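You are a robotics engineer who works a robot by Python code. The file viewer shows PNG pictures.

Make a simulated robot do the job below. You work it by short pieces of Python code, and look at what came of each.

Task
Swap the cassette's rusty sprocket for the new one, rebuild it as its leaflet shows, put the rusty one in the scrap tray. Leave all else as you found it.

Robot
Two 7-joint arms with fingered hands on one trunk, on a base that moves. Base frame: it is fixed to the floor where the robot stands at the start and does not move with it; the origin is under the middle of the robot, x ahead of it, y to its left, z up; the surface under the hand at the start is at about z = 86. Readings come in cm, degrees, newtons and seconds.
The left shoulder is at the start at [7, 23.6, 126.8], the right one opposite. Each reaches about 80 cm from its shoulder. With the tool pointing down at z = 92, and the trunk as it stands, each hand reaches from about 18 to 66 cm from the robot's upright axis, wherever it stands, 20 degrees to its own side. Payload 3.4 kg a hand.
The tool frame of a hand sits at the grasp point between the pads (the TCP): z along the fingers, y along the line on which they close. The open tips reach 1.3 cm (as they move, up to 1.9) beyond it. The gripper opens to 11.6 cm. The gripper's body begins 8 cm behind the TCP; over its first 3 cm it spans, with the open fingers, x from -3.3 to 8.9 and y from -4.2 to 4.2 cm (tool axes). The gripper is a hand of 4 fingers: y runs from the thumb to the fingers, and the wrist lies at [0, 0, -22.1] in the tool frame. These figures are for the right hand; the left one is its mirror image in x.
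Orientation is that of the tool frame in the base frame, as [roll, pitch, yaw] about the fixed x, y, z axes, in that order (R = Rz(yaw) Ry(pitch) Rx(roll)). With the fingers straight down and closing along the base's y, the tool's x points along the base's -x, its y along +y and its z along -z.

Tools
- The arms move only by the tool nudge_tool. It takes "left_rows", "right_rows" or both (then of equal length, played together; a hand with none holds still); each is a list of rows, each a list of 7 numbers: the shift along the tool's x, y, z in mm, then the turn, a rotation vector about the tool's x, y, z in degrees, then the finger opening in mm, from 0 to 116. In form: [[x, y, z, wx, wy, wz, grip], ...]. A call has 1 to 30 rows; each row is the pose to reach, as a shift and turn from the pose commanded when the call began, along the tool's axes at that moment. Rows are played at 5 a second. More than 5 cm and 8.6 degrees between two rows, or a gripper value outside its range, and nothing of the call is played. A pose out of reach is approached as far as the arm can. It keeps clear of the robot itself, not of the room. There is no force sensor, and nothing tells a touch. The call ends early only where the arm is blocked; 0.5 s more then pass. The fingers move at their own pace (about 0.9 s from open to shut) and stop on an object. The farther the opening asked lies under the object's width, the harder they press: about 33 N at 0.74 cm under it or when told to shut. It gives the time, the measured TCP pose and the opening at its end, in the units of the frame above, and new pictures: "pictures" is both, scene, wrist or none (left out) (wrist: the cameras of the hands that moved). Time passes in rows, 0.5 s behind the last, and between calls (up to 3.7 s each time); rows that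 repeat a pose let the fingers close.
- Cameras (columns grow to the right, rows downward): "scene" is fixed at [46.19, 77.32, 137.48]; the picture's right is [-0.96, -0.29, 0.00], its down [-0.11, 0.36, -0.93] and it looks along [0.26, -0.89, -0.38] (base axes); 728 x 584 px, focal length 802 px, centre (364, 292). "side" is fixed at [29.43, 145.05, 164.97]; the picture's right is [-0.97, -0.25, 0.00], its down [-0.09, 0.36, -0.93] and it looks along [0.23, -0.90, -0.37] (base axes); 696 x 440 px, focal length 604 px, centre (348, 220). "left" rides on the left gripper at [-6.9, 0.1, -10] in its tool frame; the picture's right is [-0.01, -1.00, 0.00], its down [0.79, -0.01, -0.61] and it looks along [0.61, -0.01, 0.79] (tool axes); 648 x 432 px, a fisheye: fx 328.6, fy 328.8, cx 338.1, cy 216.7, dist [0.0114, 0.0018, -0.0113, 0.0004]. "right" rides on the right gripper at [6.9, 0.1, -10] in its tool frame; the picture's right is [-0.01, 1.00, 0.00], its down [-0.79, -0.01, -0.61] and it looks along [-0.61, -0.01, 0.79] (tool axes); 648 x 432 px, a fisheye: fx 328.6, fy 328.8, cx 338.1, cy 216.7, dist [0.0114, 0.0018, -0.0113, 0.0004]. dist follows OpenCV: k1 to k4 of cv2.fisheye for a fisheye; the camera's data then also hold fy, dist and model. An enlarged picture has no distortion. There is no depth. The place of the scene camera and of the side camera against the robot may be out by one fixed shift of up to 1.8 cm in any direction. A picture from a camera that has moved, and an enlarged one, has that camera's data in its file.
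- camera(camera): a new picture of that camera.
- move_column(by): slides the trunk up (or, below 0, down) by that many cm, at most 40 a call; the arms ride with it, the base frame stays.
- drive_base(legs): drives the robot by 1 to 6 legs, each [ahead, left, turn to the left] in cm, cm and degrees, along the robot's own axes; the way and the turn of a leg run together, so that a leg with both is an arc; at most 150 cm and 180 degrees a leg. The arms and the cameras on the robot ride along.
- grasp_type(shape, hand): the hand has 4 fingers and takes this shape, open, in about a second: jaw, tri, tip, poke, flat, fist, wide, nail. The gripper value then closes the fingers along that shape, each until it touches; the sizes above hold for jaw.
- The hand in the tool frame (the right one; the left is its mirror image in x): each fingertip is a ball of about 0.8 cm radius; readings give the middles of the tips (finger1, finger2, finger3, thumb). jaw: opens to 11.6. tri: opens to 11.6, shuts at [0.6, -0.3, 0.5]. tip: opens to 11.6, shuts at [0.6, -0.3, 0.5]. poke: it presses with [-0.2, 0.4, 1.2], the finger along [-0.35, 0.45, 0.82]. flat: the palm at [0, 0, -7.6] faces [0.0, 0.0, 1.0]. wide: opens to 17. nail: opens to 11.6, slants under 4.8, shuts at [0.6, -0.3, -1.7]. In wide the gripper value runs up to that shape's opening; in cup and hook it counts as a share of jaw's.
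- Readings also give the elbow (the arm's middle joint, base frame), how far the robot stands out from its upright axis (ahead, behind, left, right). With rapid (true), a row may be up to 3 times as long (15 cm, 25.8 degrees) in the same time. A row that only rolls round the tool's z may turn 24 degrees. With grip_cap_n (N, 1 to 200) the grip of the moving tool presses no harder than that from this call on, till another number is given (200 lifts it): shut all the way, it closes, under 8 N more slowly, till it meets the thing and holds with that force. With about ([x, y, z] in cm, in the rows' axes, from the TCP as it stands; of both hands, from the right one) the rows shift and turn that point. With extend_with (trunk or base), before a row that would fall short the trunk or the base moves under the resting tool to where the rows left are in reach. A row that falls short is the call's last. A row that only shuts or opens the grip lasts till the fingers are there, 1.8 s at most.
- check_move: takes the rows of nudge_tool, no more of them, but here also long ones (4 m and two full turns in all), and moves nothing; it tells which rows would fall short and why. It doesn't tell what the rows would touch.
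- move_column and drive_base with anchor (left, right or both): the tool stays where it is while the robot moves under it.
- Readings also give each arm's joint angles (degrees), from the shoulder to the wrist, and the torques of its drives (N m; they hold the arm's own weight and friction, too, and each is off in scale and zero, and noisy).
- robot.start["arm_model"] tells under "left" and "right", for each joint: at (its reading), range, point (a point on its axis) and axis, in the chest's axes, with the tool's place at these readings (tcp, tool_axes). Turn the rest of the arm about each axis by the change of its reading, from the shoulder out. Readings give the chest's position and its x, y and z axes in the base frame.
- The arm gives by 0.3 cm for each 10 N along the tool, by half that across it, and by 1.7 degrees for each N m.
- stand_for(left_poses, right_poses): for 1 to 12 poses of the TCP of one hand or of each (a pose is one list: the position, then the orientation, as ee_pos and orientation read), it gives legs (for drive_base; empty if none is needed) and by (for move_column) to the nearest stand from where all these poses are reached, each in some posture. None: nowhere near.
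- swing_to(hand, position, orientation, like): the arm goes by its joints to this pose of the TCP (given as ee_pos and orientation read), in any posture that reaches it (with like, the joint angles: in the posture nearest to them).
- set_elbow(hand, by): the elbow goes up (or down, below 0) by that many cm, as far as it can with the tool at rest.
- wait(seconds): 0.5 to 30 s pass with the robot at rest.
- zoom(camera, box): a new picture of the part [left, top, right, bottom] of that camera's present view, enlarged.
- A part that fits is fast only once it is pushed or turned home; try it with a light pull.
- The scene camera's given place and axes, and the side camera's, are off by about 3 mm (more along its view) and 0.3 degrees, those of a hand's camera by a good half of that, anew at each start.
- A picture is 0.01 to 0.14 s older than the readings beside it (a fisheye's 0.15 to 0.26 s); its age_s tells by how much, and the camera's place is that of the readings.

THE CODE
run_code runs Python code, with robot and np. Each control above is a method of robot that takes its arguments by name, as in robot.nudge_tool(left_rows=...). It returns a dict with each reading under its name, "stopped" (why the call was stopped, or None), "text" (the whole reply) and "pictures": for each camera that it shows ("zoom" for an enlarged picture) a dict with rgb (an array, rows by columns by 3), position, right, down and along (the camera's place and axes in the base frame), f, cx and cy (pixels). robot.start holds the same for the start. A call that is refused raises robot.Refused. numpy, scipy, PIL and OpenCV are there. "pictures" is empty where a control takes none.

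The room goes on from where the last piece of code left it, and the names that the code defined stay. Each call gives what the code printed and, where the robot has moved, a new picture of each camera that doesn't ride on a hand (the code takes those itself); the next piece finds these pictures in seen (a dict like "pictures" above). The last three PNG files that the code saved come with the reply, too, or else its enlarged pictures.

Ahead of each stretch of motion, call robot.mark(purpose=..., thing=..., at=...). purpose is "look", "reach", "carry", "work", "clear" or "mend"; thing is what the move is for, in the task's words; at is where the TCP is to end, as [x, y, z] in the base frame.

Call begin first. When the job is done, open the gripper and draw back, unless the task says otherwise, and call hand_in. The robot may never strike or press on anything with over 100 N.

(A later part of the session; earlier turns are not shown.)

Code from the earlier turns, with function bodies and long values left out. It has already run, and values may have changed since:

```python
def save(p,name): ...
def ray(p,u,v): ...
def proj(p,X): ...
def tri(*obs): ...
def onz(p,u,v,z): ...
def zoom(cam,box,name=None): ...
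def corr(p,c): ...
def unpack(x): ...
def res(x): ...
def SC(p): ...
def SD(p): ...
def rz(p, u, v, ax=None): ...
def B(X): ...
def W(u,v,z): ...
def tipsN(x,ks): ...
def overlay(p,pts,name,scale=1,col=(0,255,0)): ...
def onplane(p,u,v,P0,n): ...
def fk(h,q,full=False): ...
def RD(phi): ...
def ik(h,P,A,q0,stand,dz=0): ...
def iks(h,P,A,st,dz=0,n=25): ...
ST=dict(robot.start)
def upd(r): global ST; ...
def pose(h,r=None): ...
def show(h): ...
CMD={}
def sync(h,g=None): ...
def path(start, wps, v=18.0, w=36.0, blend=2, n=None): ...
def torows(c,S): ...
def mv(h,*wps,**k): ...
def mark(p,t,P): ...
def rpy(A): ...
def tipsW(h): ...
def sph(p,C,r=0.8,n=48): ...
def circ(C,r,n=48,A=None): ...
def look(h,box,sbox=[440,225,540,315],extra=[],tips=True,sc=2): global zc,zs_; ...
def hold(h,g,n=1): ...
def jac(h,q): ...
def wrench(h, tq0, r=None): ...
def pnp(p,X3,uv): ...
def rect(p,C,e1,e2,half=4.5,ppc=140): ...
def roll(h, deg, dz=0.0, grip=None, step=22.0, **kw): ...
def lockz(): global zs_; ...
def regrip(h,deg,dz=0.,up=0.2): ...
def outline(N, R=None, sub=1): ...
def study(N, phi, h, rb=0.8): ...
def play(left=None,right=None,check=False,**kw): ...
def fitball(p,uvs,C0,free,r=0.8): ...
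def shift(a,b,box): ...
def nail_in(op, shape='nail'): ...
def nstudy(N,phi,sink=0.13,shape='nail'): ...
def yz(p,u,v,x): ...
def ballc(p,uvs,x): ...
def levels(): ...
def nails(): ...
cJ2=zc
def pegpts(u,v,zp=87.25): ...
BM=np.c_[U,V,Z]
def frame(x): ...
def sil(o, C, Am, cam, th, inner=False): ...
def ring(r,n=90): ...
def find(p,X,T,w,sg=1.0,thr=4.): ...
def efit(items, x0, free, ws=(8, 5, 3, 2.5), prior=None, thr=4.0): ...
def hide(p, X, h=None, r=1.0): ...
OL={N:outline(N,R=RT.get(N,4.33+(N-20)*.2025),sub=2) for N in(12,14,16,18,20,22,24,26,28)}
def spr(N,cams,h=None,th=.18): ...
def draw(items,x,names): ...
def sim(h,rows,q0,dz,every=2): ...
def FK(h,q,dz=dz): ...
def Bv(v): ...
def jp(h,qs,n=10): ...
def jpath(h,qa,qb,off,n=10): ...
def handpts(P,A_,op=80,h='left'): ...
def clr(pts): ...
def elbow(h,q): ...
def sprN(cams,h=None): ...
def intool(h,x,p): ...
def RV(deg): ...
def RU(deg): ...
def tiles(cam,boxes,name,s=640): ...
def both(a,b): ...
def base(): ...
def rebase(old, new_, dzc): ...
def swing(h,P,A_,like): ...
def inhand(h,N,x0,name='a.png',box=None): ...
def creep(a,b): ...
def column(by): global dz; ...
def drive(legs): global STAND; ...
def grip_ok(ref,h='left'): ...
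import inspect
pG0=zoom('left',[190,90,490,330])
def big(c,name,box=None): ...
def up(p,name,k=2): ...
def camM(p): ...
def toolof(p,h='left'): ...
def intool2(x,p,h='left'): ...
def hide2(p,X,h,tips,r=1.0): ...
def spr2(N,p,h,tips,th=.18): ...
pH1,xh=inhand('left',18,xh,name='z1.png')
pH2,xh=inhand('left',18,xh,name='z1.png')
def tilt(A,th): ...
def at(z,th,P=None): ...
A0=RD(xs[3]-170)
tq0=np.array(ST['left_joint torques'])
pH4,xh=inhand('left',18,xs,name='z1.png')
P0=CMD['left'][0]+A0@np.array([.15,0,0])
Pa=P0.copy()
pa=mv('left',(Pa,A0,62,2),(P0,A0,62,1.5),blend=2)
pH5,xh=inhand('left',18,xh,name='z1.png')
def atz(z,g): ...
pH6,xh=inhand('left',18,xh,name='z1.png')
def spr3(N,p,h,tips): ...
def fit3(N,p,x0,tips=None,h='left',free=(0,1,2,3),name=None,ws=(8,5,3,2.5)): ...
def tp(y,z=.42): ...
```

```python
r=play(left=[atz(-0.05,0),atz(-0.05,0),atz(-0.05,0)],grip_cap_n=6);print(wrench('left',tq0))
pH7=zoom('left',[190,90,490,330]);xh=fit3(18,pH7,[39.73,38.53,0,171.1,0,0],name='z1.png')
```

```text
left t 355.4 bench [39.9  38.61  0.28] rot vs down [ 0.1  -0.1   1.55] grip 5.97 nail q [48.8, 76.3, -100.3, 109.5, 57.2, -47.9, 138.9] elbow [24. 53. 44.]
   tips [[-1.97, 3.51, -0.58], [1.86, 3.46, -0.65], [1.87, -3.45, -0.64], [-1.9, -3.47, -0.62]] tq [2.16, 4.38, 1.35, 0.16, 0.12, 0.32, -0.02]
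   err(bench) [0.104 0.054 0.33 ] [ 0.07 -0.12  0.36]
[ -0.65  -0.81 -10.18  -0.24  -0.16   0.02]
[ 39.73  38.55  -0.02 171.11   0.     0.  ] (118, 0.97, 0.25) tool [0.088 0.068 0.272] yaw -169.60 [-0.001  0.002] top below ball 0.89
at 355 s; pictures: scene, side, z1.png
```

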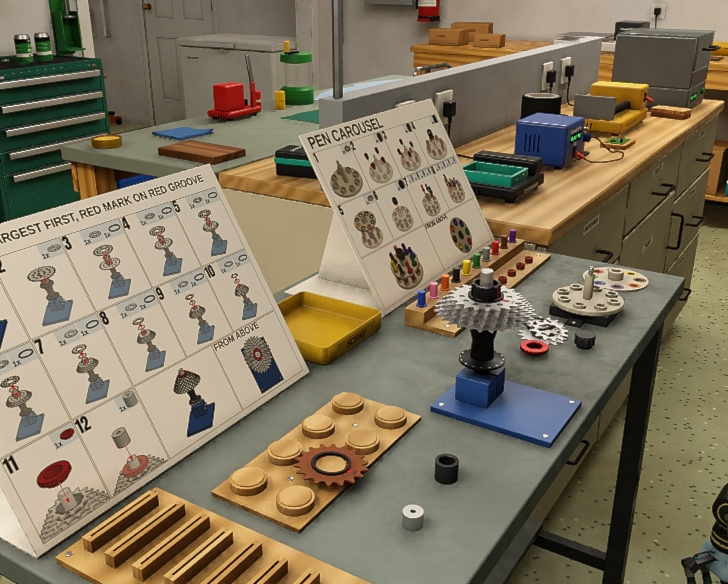

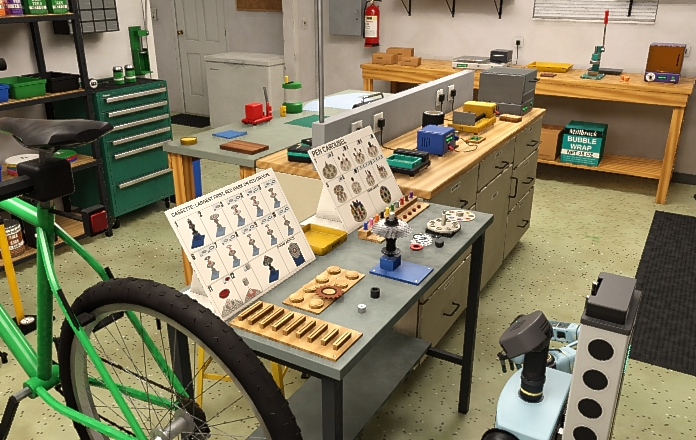

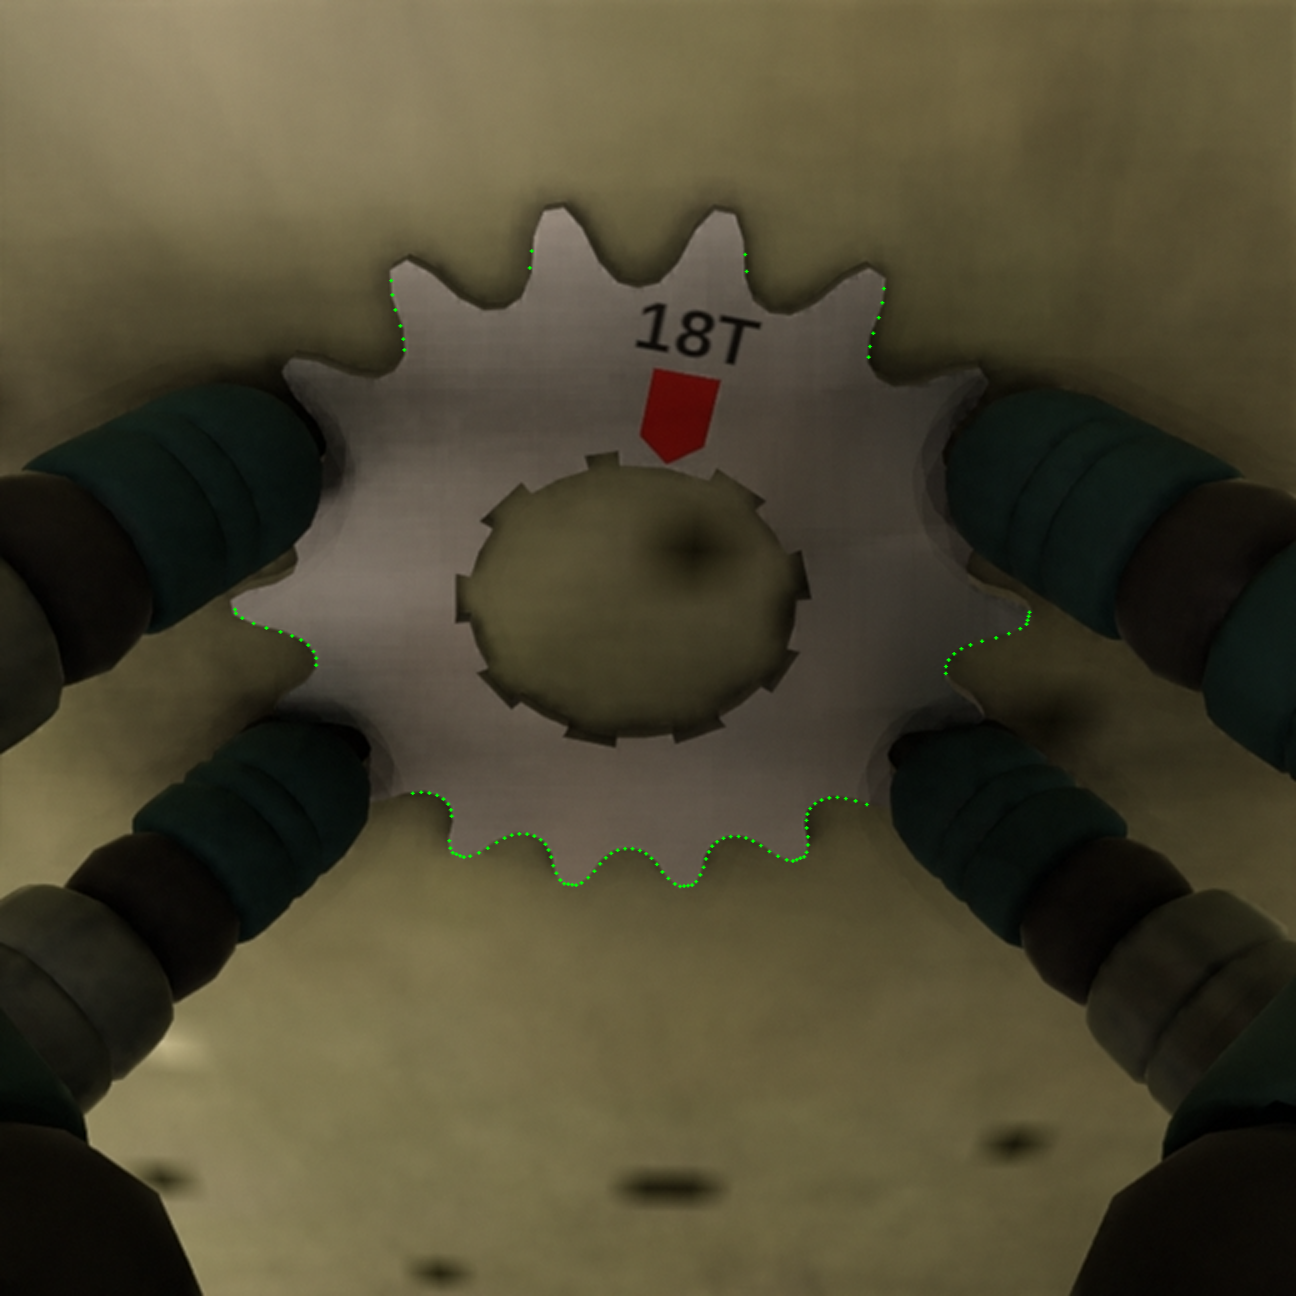

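```python
mark('mend','new sprocket',atz(1.4,0)[0])
r=play(left=[atz(.2,0),atz(.6,0),atz(1.1,0),atz(1.4,0)],grip_cap_n=6);print(wrench('left',tq0))
pH8=zoom('left',[190,90,490,330]);x0=xh.copy();x0[2]+=1.1;xh=fit3(18,pH8,x0,name='z1.png',free=range(6),ws=(14,8,5,3,2.5));xh=fit3(18,pH8,list(xh[:4])+[0,0])
```

```text
left t 356.7 bench [39.828 38.569  1.37 ] rot vs down [-0.   -0.    1.45] grip 6.0 nail q [49.3, 78.0, -99.6, 111.7, 57.8, -49.2, 138.5] elbow [23. 53. 44.]
   tips [[-1.97, 3.51, -0.58], [1.86, 3.46, -0.65], [1.87, -3.45, -0.64], [-1.9, -3.47, -0.62]] tq [5.37, 6.33, 4.41, 0.72, -0.07, -0.18, -0.02]
   err(bench) [ 0.033  0.013 -0.03 ] [-0.    0.    0.26]
[-0.74  1.13  4.84 -0.15 -0.05  0.02]
[ 39.69  38.51   1.   171.06   0.18   0.15] (120, 0.97, 0.25) tool [0.063 0.017 0.286] yaw -169.55 [-0.002 -0.003] top below ball 0.91
[ 39.69  38.51   1.   171.13   0.     0.  ] (118, 0.97, 0.25) tool [0.069 0.021 0.287] yaw -169.61 [0.    0.001] top below ball 0.91
at 357 s; pictures: scene, side, z1.png
```

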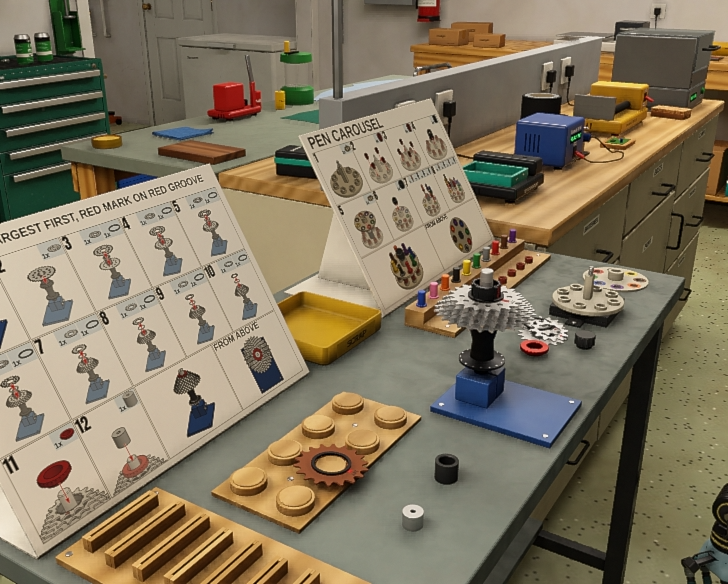

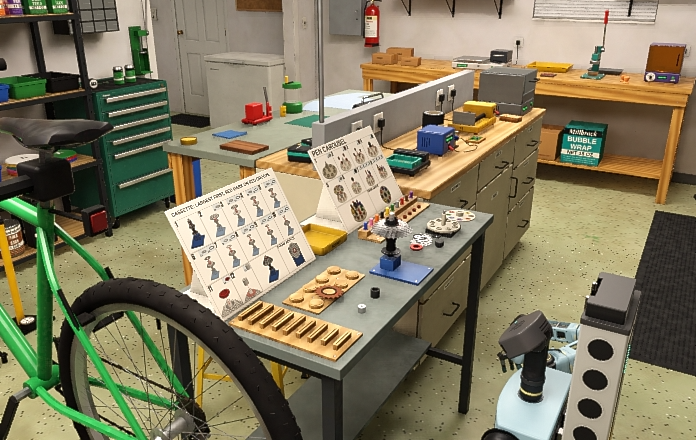

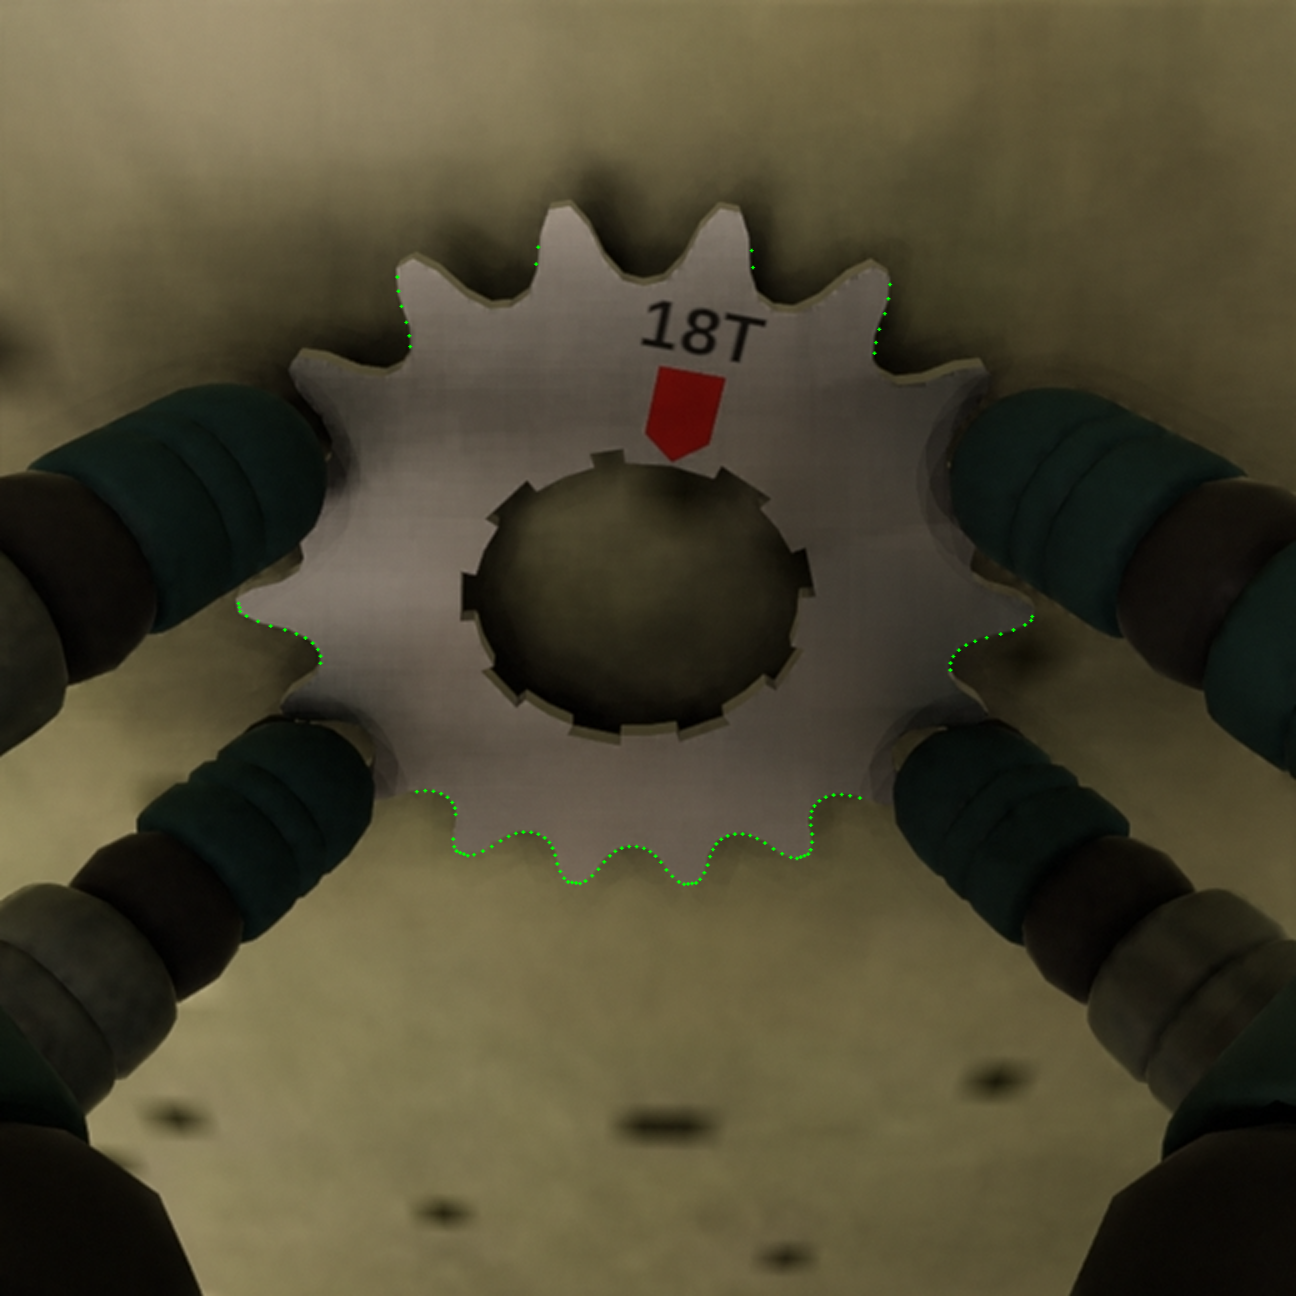

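```python
pa=mv('left',(W(39.3,38.7,3),RD(-90),0),(W(36.3,39.8,13),RD(-150),0),v=6,w=32,blend=3,n=27)
c=play(left=pa,check=True);print(len(pa),c)
if c.startswith('every'):
    mark('carry','new sprocket',pa[-1][0]);t0=ST['t']
    r=play(left=pa,grip_cap_n=6);print(ST['t']-t0)
    pH9=zoom('left',[190,90,490,330]);print(shift(pH8,pH9,(620,290,780,470)))
    def guess(c_,yaw_t,h='left'):
        P_,A_=pose(h);C=B(P_+A_@np.array(c_));m=BM.T@A_@np.array([np.cos(np.radians(yaw_t)),np.sin(np.radians(yaw_t)),0])
        return [C[0],C[1],C[2],(np.degrees(np.arctan2(m[1],m[0]))-180+180)%360-180,0,0]
    xh=fit3(18,pH9,guess([.069,.021,.287],-169.6),name='z1.png',free=range(6))
```

```text
27 every row is in reach
left fingertips at the last pose, as now bent (base frame): [[44.8, 24.7, 13.5], [48.5, 25.7, 13.5], [46.8, 32.5, 13.5], [43.1, 31.5, 13.6]]
left t 362.7 bench [36.302 39.788 12.98 ] rot vs down [  -0.17    0.1  -149.85] grip 6.0 nail q [58.6, 100.5, -95.9, 134.1, 66.5, -60.3, -20.0] elbow [15. 55. 51.]
   tips [[-1.94, 3.4, -0.65], [1.86, 3.46, -0.65], [1.87, -3.45, -0.64], [-1.9, -3.47, -0.62]] tq [2.91, 4.58, 3.71, -0.01, -0.06, -0.24, 0.02]
   err(bench) [ 0.002 -0.012 -0.02 ] [0.07 0.12 0.15]
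6.0
(-0.25, -0.75, 0.66)
[36.44 39.85 12.62 19.54  0.1  -0.58] (130, 0.98, 0.25) tool [0.07  0.03  0.328] yaw -169.42 [-0.01  0.  ] top below ball 0.97
at 363 s; pictures: scene, side, z1.png
```

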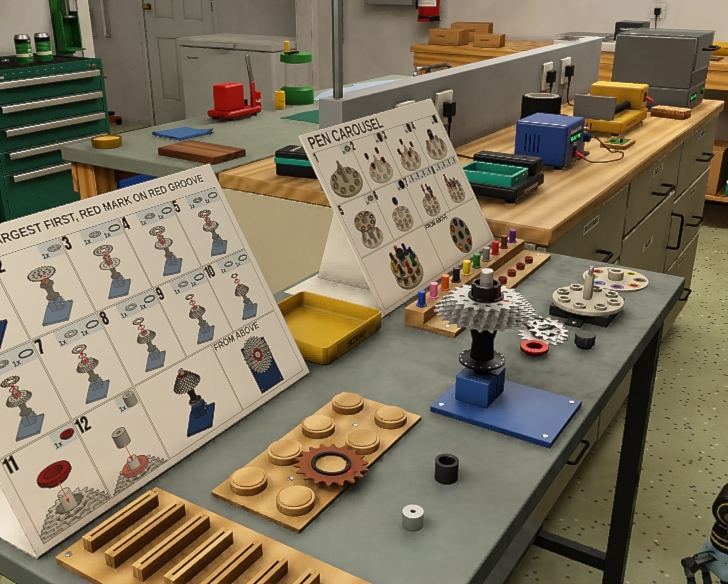

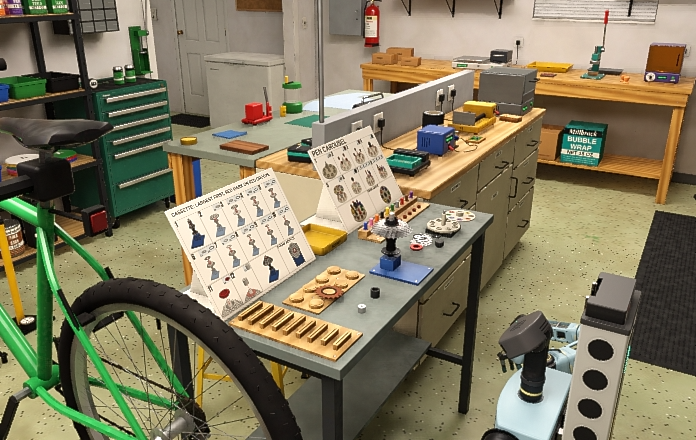

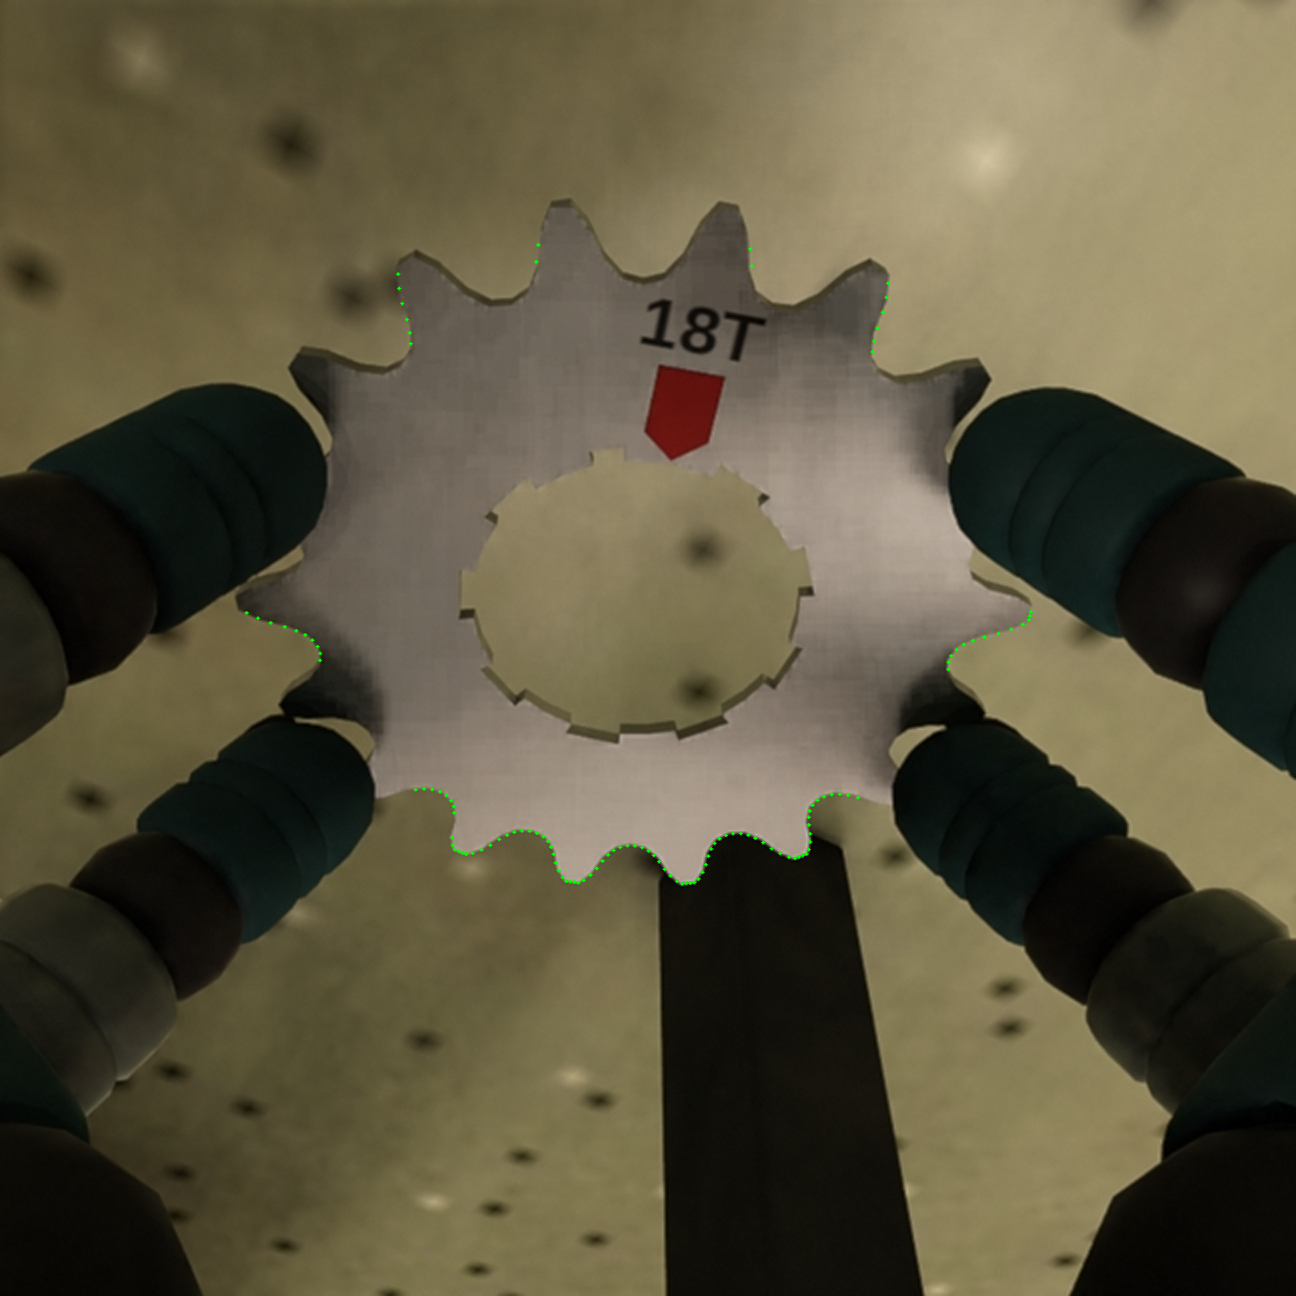

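```python
xa=fit3(18,pH9,list(xh[:4])+[0,0])
r=upd(robot.wait(seconds=3))
pH10=zoom('left',[190,90,490,330]);xb=fit3(18,pH10,xh,free=range(6));xb=fit3(18,pH10,xa)
for bx in [(620,290,780,470),(430,800,840,910),(380,180,900,320),(200,560,330,680),(940,560,1060,680)]:
    print(bx,shift(pH9,pH10,bx))
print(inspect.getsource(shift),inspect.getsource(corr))
```

```text
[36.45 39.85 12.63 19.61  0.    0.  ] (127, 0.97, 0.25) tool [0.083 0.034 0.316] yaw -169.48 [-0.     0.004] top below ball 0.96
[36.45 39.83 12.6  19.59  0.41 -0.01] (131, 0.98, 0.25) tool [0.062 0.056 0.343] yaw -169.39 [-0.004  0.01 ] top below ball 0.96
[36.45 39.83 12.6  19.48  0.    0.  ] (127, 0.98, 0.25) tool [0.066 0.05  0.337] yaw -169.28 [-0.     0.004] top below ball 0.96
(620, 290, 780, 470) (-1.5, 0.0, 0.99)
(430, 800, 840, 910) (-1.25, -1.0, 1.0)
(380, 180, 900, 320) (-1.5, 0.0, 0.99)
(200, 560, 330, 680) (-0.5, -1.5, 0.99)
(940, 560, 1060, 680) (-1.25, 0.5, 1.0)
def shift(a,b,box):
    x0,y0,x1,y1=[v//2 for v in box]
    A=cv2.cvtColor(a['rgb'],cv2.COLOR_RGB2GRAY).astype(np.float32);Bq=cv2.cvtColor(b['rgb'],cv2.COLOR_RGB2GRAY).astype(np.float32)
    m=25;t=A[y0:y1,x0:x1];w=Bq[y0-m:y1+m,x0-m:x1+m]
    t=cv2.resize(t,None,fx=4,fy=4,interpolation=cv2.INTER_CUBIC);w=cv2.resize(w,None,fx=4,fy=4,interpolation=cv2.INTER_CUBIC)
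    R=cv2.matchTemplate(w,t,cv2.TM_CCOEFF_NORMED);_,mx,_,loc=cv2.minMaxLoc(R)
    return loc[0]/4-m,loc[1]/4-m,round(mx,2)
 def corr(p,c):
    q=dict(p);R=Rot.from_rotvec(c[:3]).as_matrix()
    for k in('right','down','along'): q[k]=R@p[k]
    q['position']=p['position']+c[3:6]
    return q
at 366 s; pictures: scene, side, 519_zoom.png
```

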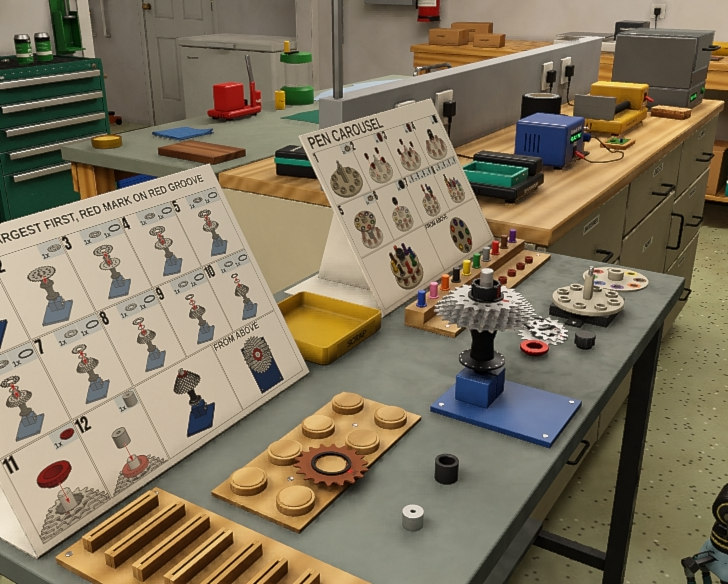

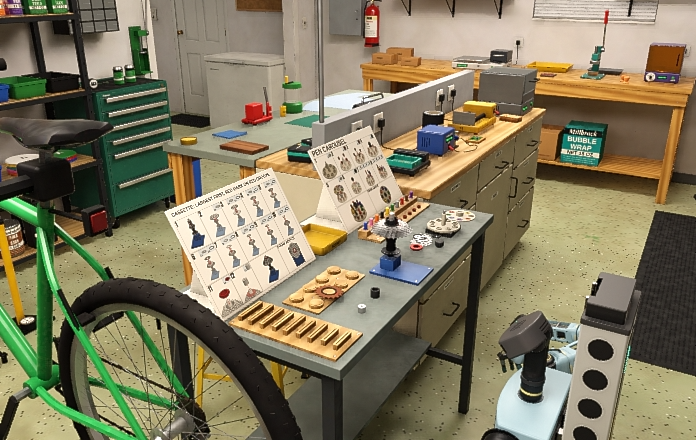

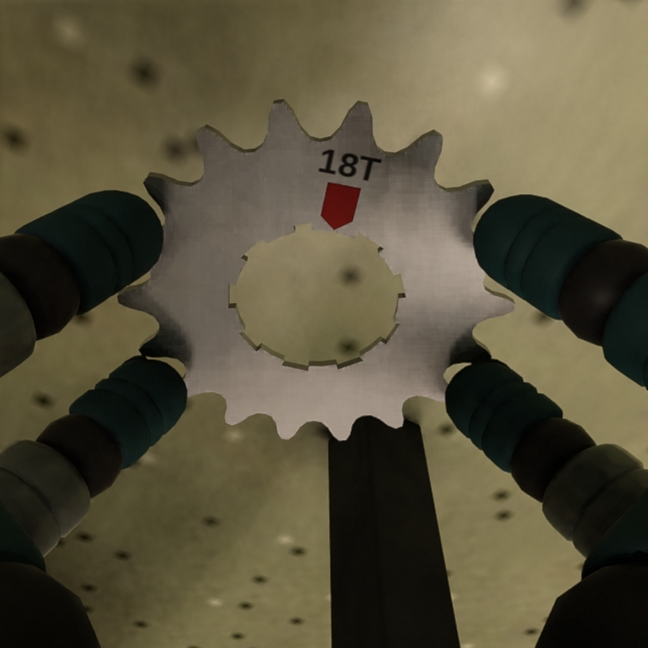

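```python
c=CMD['left'];A0=c[1].copy();P0=c[0].copy()
pa=mv('left',(atz(2,0)[0],A0,0,9),(atz(.3,0)[0],A0,0,3),blend=2)+[atz(.3,0),atz(.45,66),atz(.9,70),atz(1.7,74),atz(2.3,78)]
mark('mend','new sprocket',atz(.3,0)[0])
r=play(left=pa,grip_cap_n=6)
r=upd(robot.grasp_type(shape='jaw',hand='left'));CMD['left'][2]=116
p=zoom('left',[190,90,490,330])
xs=fit3(18,p,[xb[0],xb[1],0.02,xb[3],0,0],name='z1.png',ws=(25,14,8,5,3,2.5))
```

```text
left t 369.3 bench [36.364 39.826  2.25 ] rot vs down [   0.     -0.   -149.85] grip 7.72 nail q [50.7, 84.1, -104.6, 117.0, 54.4, -46.5, -11.5] elbow [21. 54. 47.]
   tips [[-1.91, 4.62, 0.49], [1.84, 4.53, 0.45], [1.91, -4.61, 0.52], [-1.86, -4.59, 0.52]] tq [3.91, 5.82, 3.09, 0.44, 0.0, -0.21, -0.03]
   err(bench) [ 0.064  0.026 -0.05 ] [-0.   -0.    0.15]
[36.54 39.82  0.14 19.54  0.    0.  ] (220, 0.99, 0.25) tool [ 0.065 -0.01   2.197] yaw -169.33 [0.    0.002] top below ball 1.70
at 370 s; pictures: scene, side, z1.png
```

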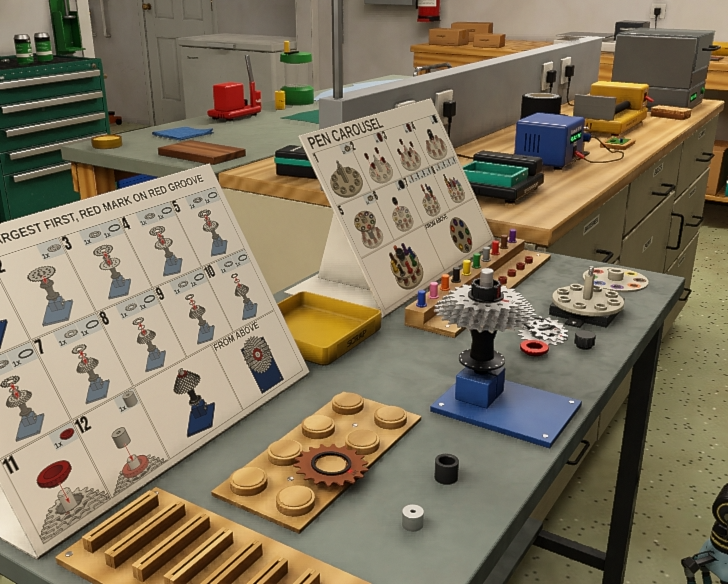

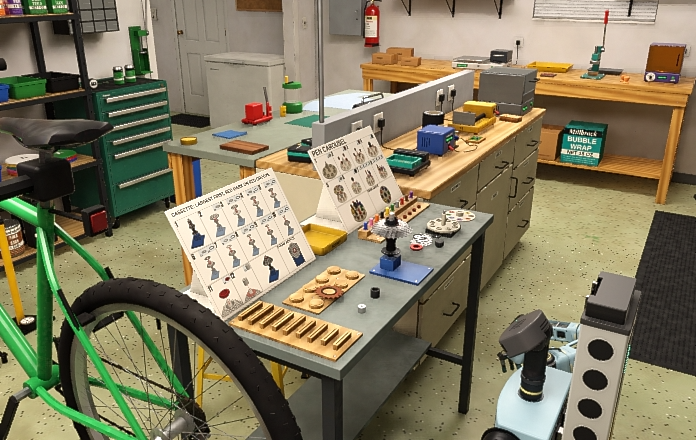

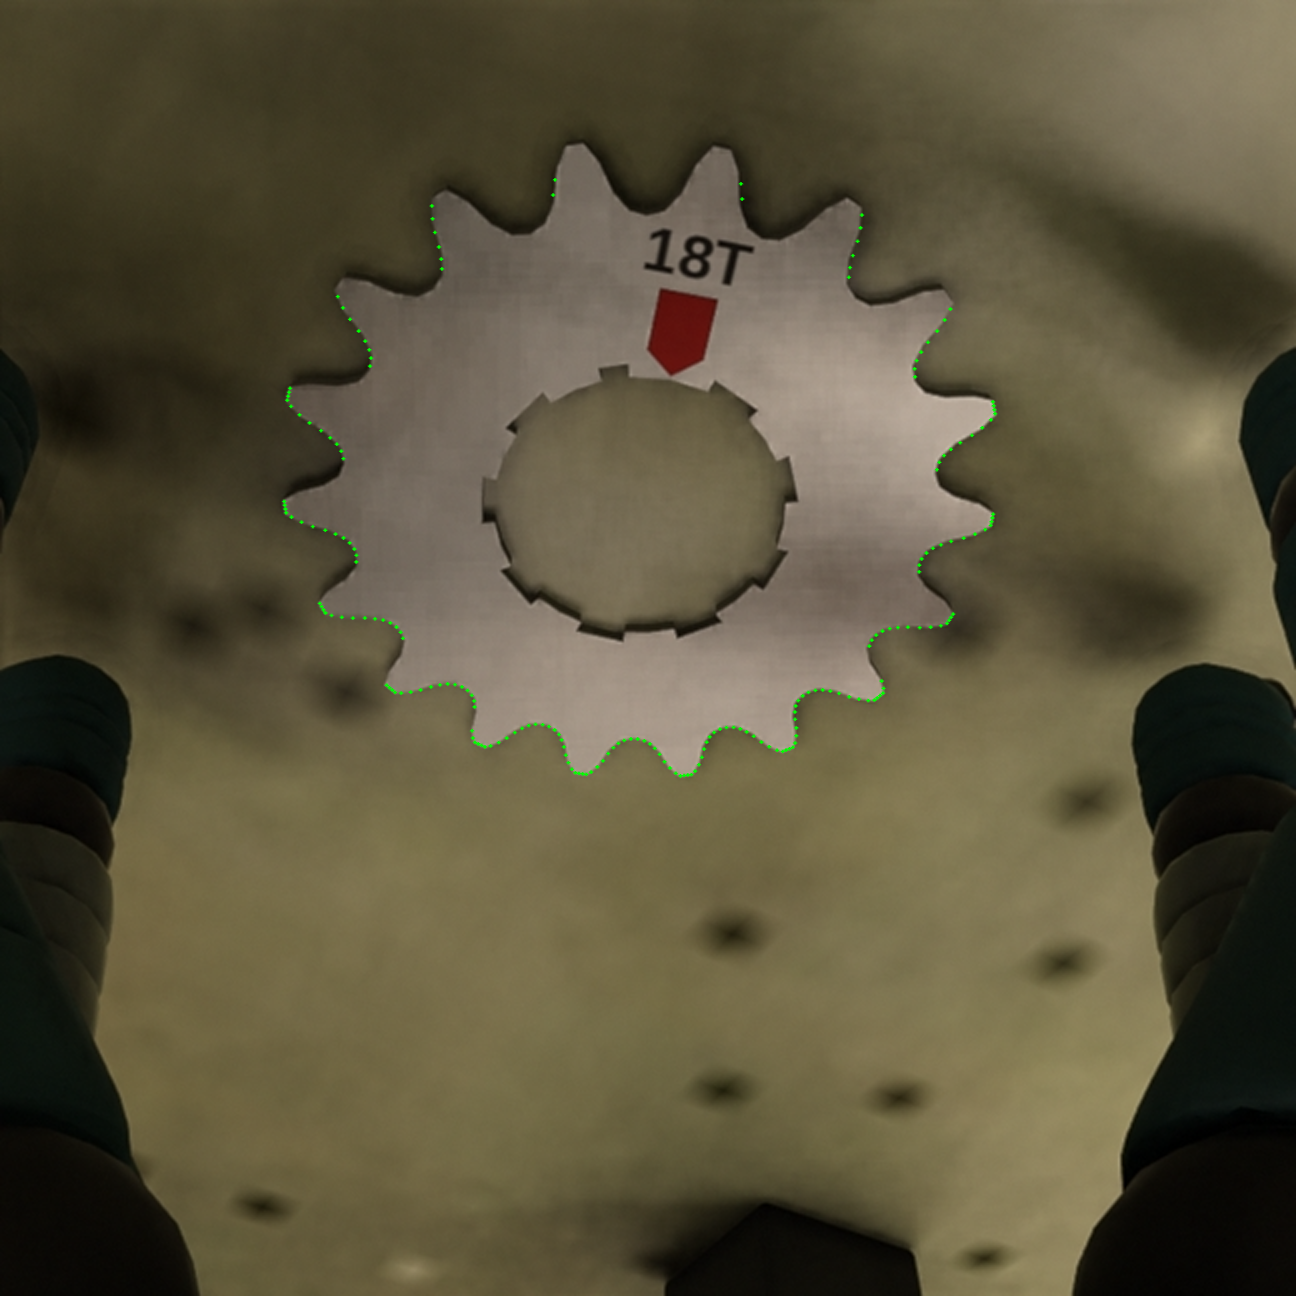

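```python
tq0=np.array(ST['left_joint torques'])
seq=[atz(2.25,90),atz(2.15,66),atz(2.0,58),atz(1.7,58),atz(1.4,58),atz(1.15,58),atz(1.02,58),atz(1.0,54),atz(1.0,50),atz(1.0,46),atz(1.0,0),atz(1.0,0)]
mark('mend','new sprocket',seq[-1][0])
r=play(left=seq,grip_cap_n=9);print(wrench('left',tq0))
pI0=zoom('left',[190,90,490,330]);xs=fit3(18,pI0,xs,name='z1.png')
```

```text
left t 374.3 bench [36.428 39.636  1.32 ] rot vs down [  -0.04    0.13 -149.85] grip 5.12 jaw q [49.8, 82.5, -104.9, 115.0, 53.9, -45.3, -11.0] elbow [21. 54. 46.]
   tips [[-1.89, 3.35, 0.42], [1.88, 3.29, 0.34], [1.97, -3.38, 0.41], [-1.86, -3.32, 0.37]] tq [2.29, 4.9, 1.66, -0.71, -0.05, 0.12, 0.01]
   err(bench) [ 0.128 -0.164  0.32 ] [0.1  0.03 0.15]
[  0.28   0.05 -10.18  -0.15  -0.06   0.02]
[36.43 39.86  0.02 19.54  0.    0.  ] (124, 0.98, 0.25) tool [ 0.081 -0.019  1.294] yaw -169.43 [0.003 0.004] top below ball 0.91
at 374 s; pictures: scene, side, z1.png
```

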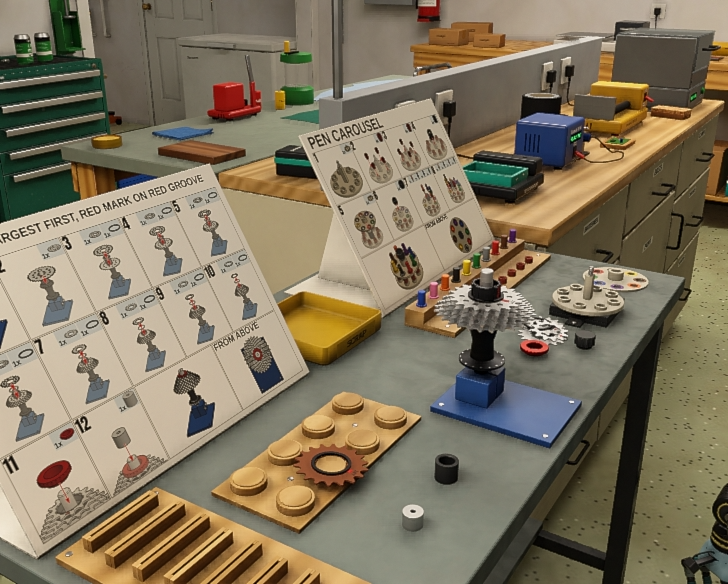

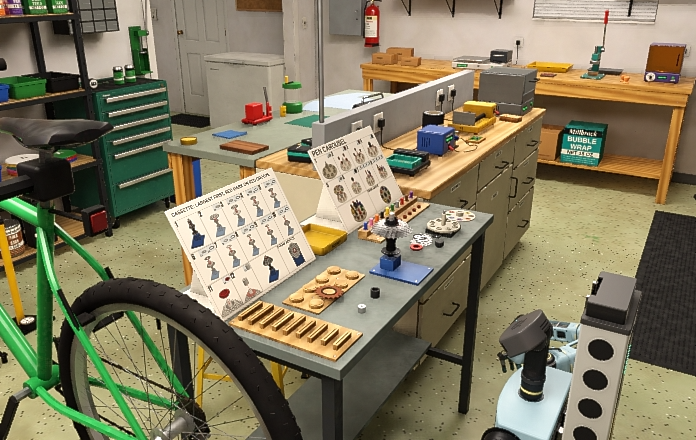

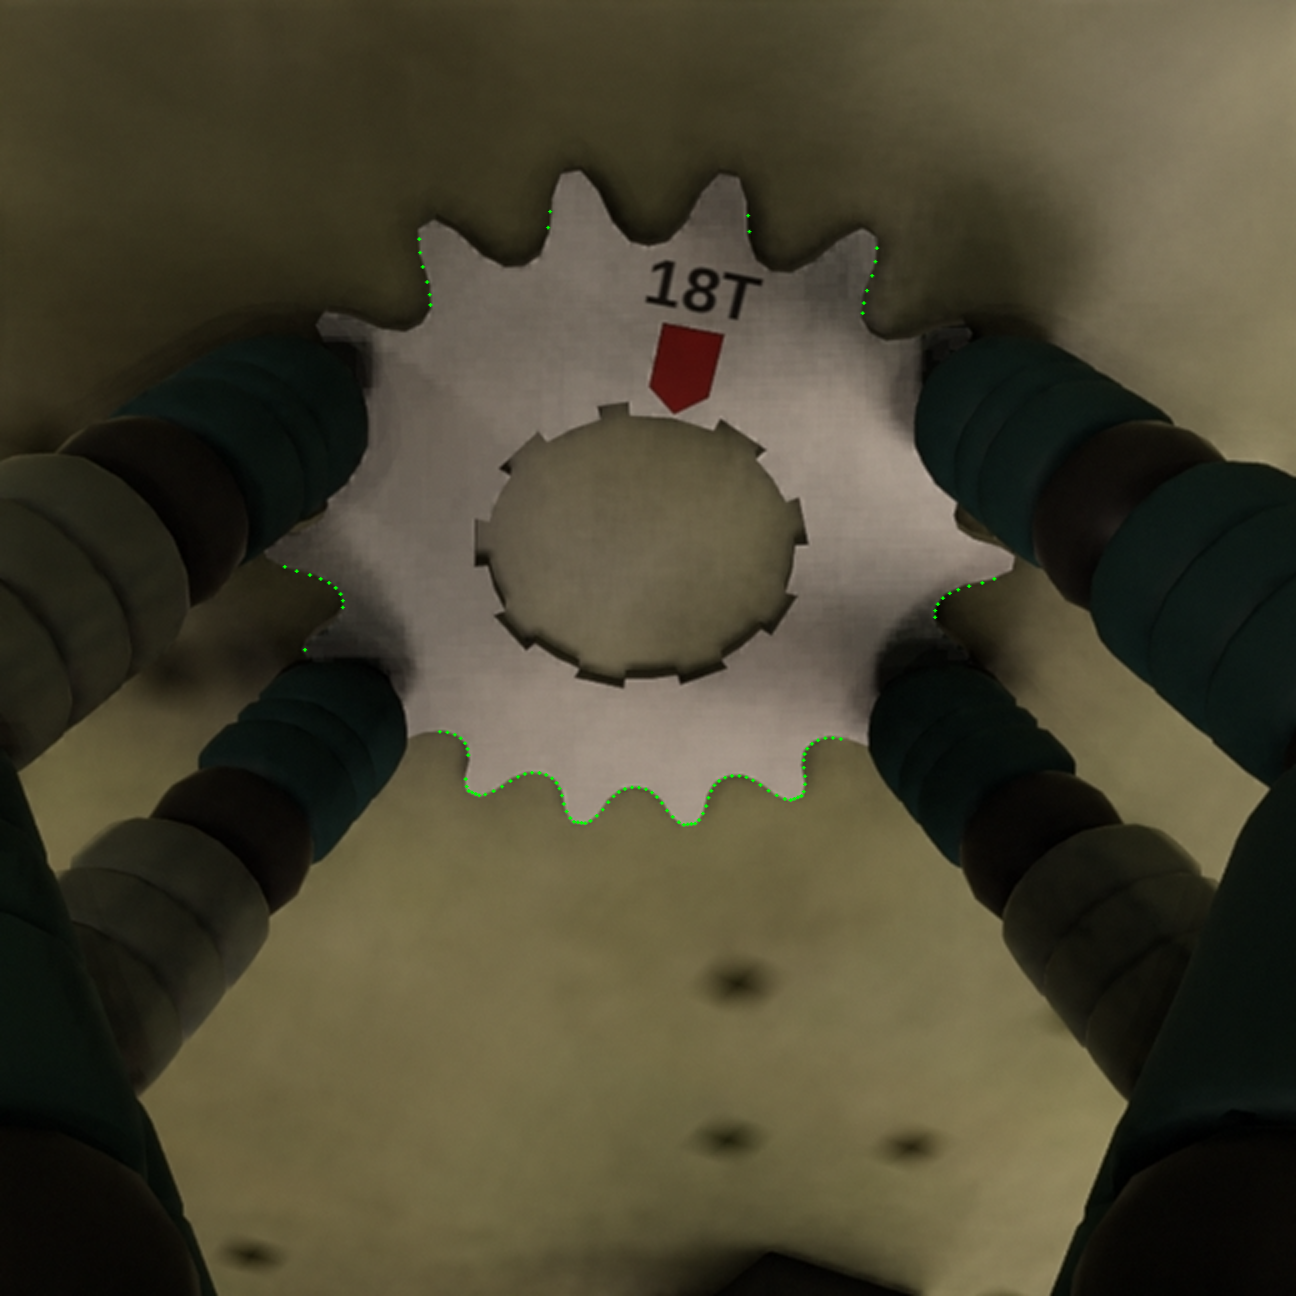

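```python
pa=mv('left',(atz(2.0,0)[0],A0,0,1.6),(atz(13.6,0)[0],A0,0,5),blend=3)
mark('carry','new sprocket',pa[-1][0]);t0=ST['t']
r=play(left=pa,grip_cap_n=9);print(ST['t']-t0)
pI1=zoom('left',[190,90,490,330]);xh=fit3(18,pI1,guess([.08,-.02,1.3],-169.4),free=range(6),ws=(12,8,5,3,2.5));xa=fit3(18,pI1,list(xh[:4])+[0,0],name='z1.png')
r=upd(robot.wait(seconds=3))
pI2=zoom('left',[190,90,490,330]);xb=fit3(18,pI2,xa)
BX=[(620,240,780,420),(430,740,840,850),(380,140,900,290),(230,520,360,640),(920,520,1040,640)]
for bx in BX: print(bx,shift(pI1,pI2,bx))
```

```text
left t 378.1 bench [36.372 39.911 13.55 ] rot vs down [   0.     -0.   -149.85] grip 5.05 jaw q [57.6, 101.4, -93.6, 134.8, 67.8, -61.0, -20.4] elbow [15. 54. 51.]
   tips [[-1.8, 3.3, 0.61], [1.88, 3.29, 0.34], [1.97, -3.38, 0.41], [-1.87, -3.35, 0.41]] tq [3.04, 5.48, 4.33, 0.36, -0.01, -0.23, -0.07]
   err(bench) [ 0.072  0.111 -0.05 ] [-0.   -0.    0.15]
3.8000000000000114
[36.37 39.93 12.55 15.2  -5.36  0.27] (101, 0.82, 0.39) tool [-0.068 -0.271  0.982] yaw -165.06 [ 0.052 -0.074] top below ball 0.54
[36.62 39.77 12.24 19.25  0.    0.  ] (108, 0.94, 0.31) tool [ 0.071 -0.017  1.299] yaw -169.17 [0.001 0.004] top below ball 0.86
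[36.65 39.79 12.19 19.51  0.    0.  ] (115, 0.95, 0.27) tool [ 0.094 -0.003  1.329] yaw -169.42 [0.001 0.004] top below ball 0.89
(620, 240, 780, 420) (0.0, 0.0, 1.0)
(430, 740, 840, 850) (0.0, 0.0, 1.0)
(380, 140, 900, 290) (0.0, 0.0, 1.0)
(230, 520, 360, 640) (0.0, 0.0, 1.0)
(920, 520, 1040, 640) (0.0, 0.0, 1.0)
at 381 s; pictures: scene, side, z1.png
```

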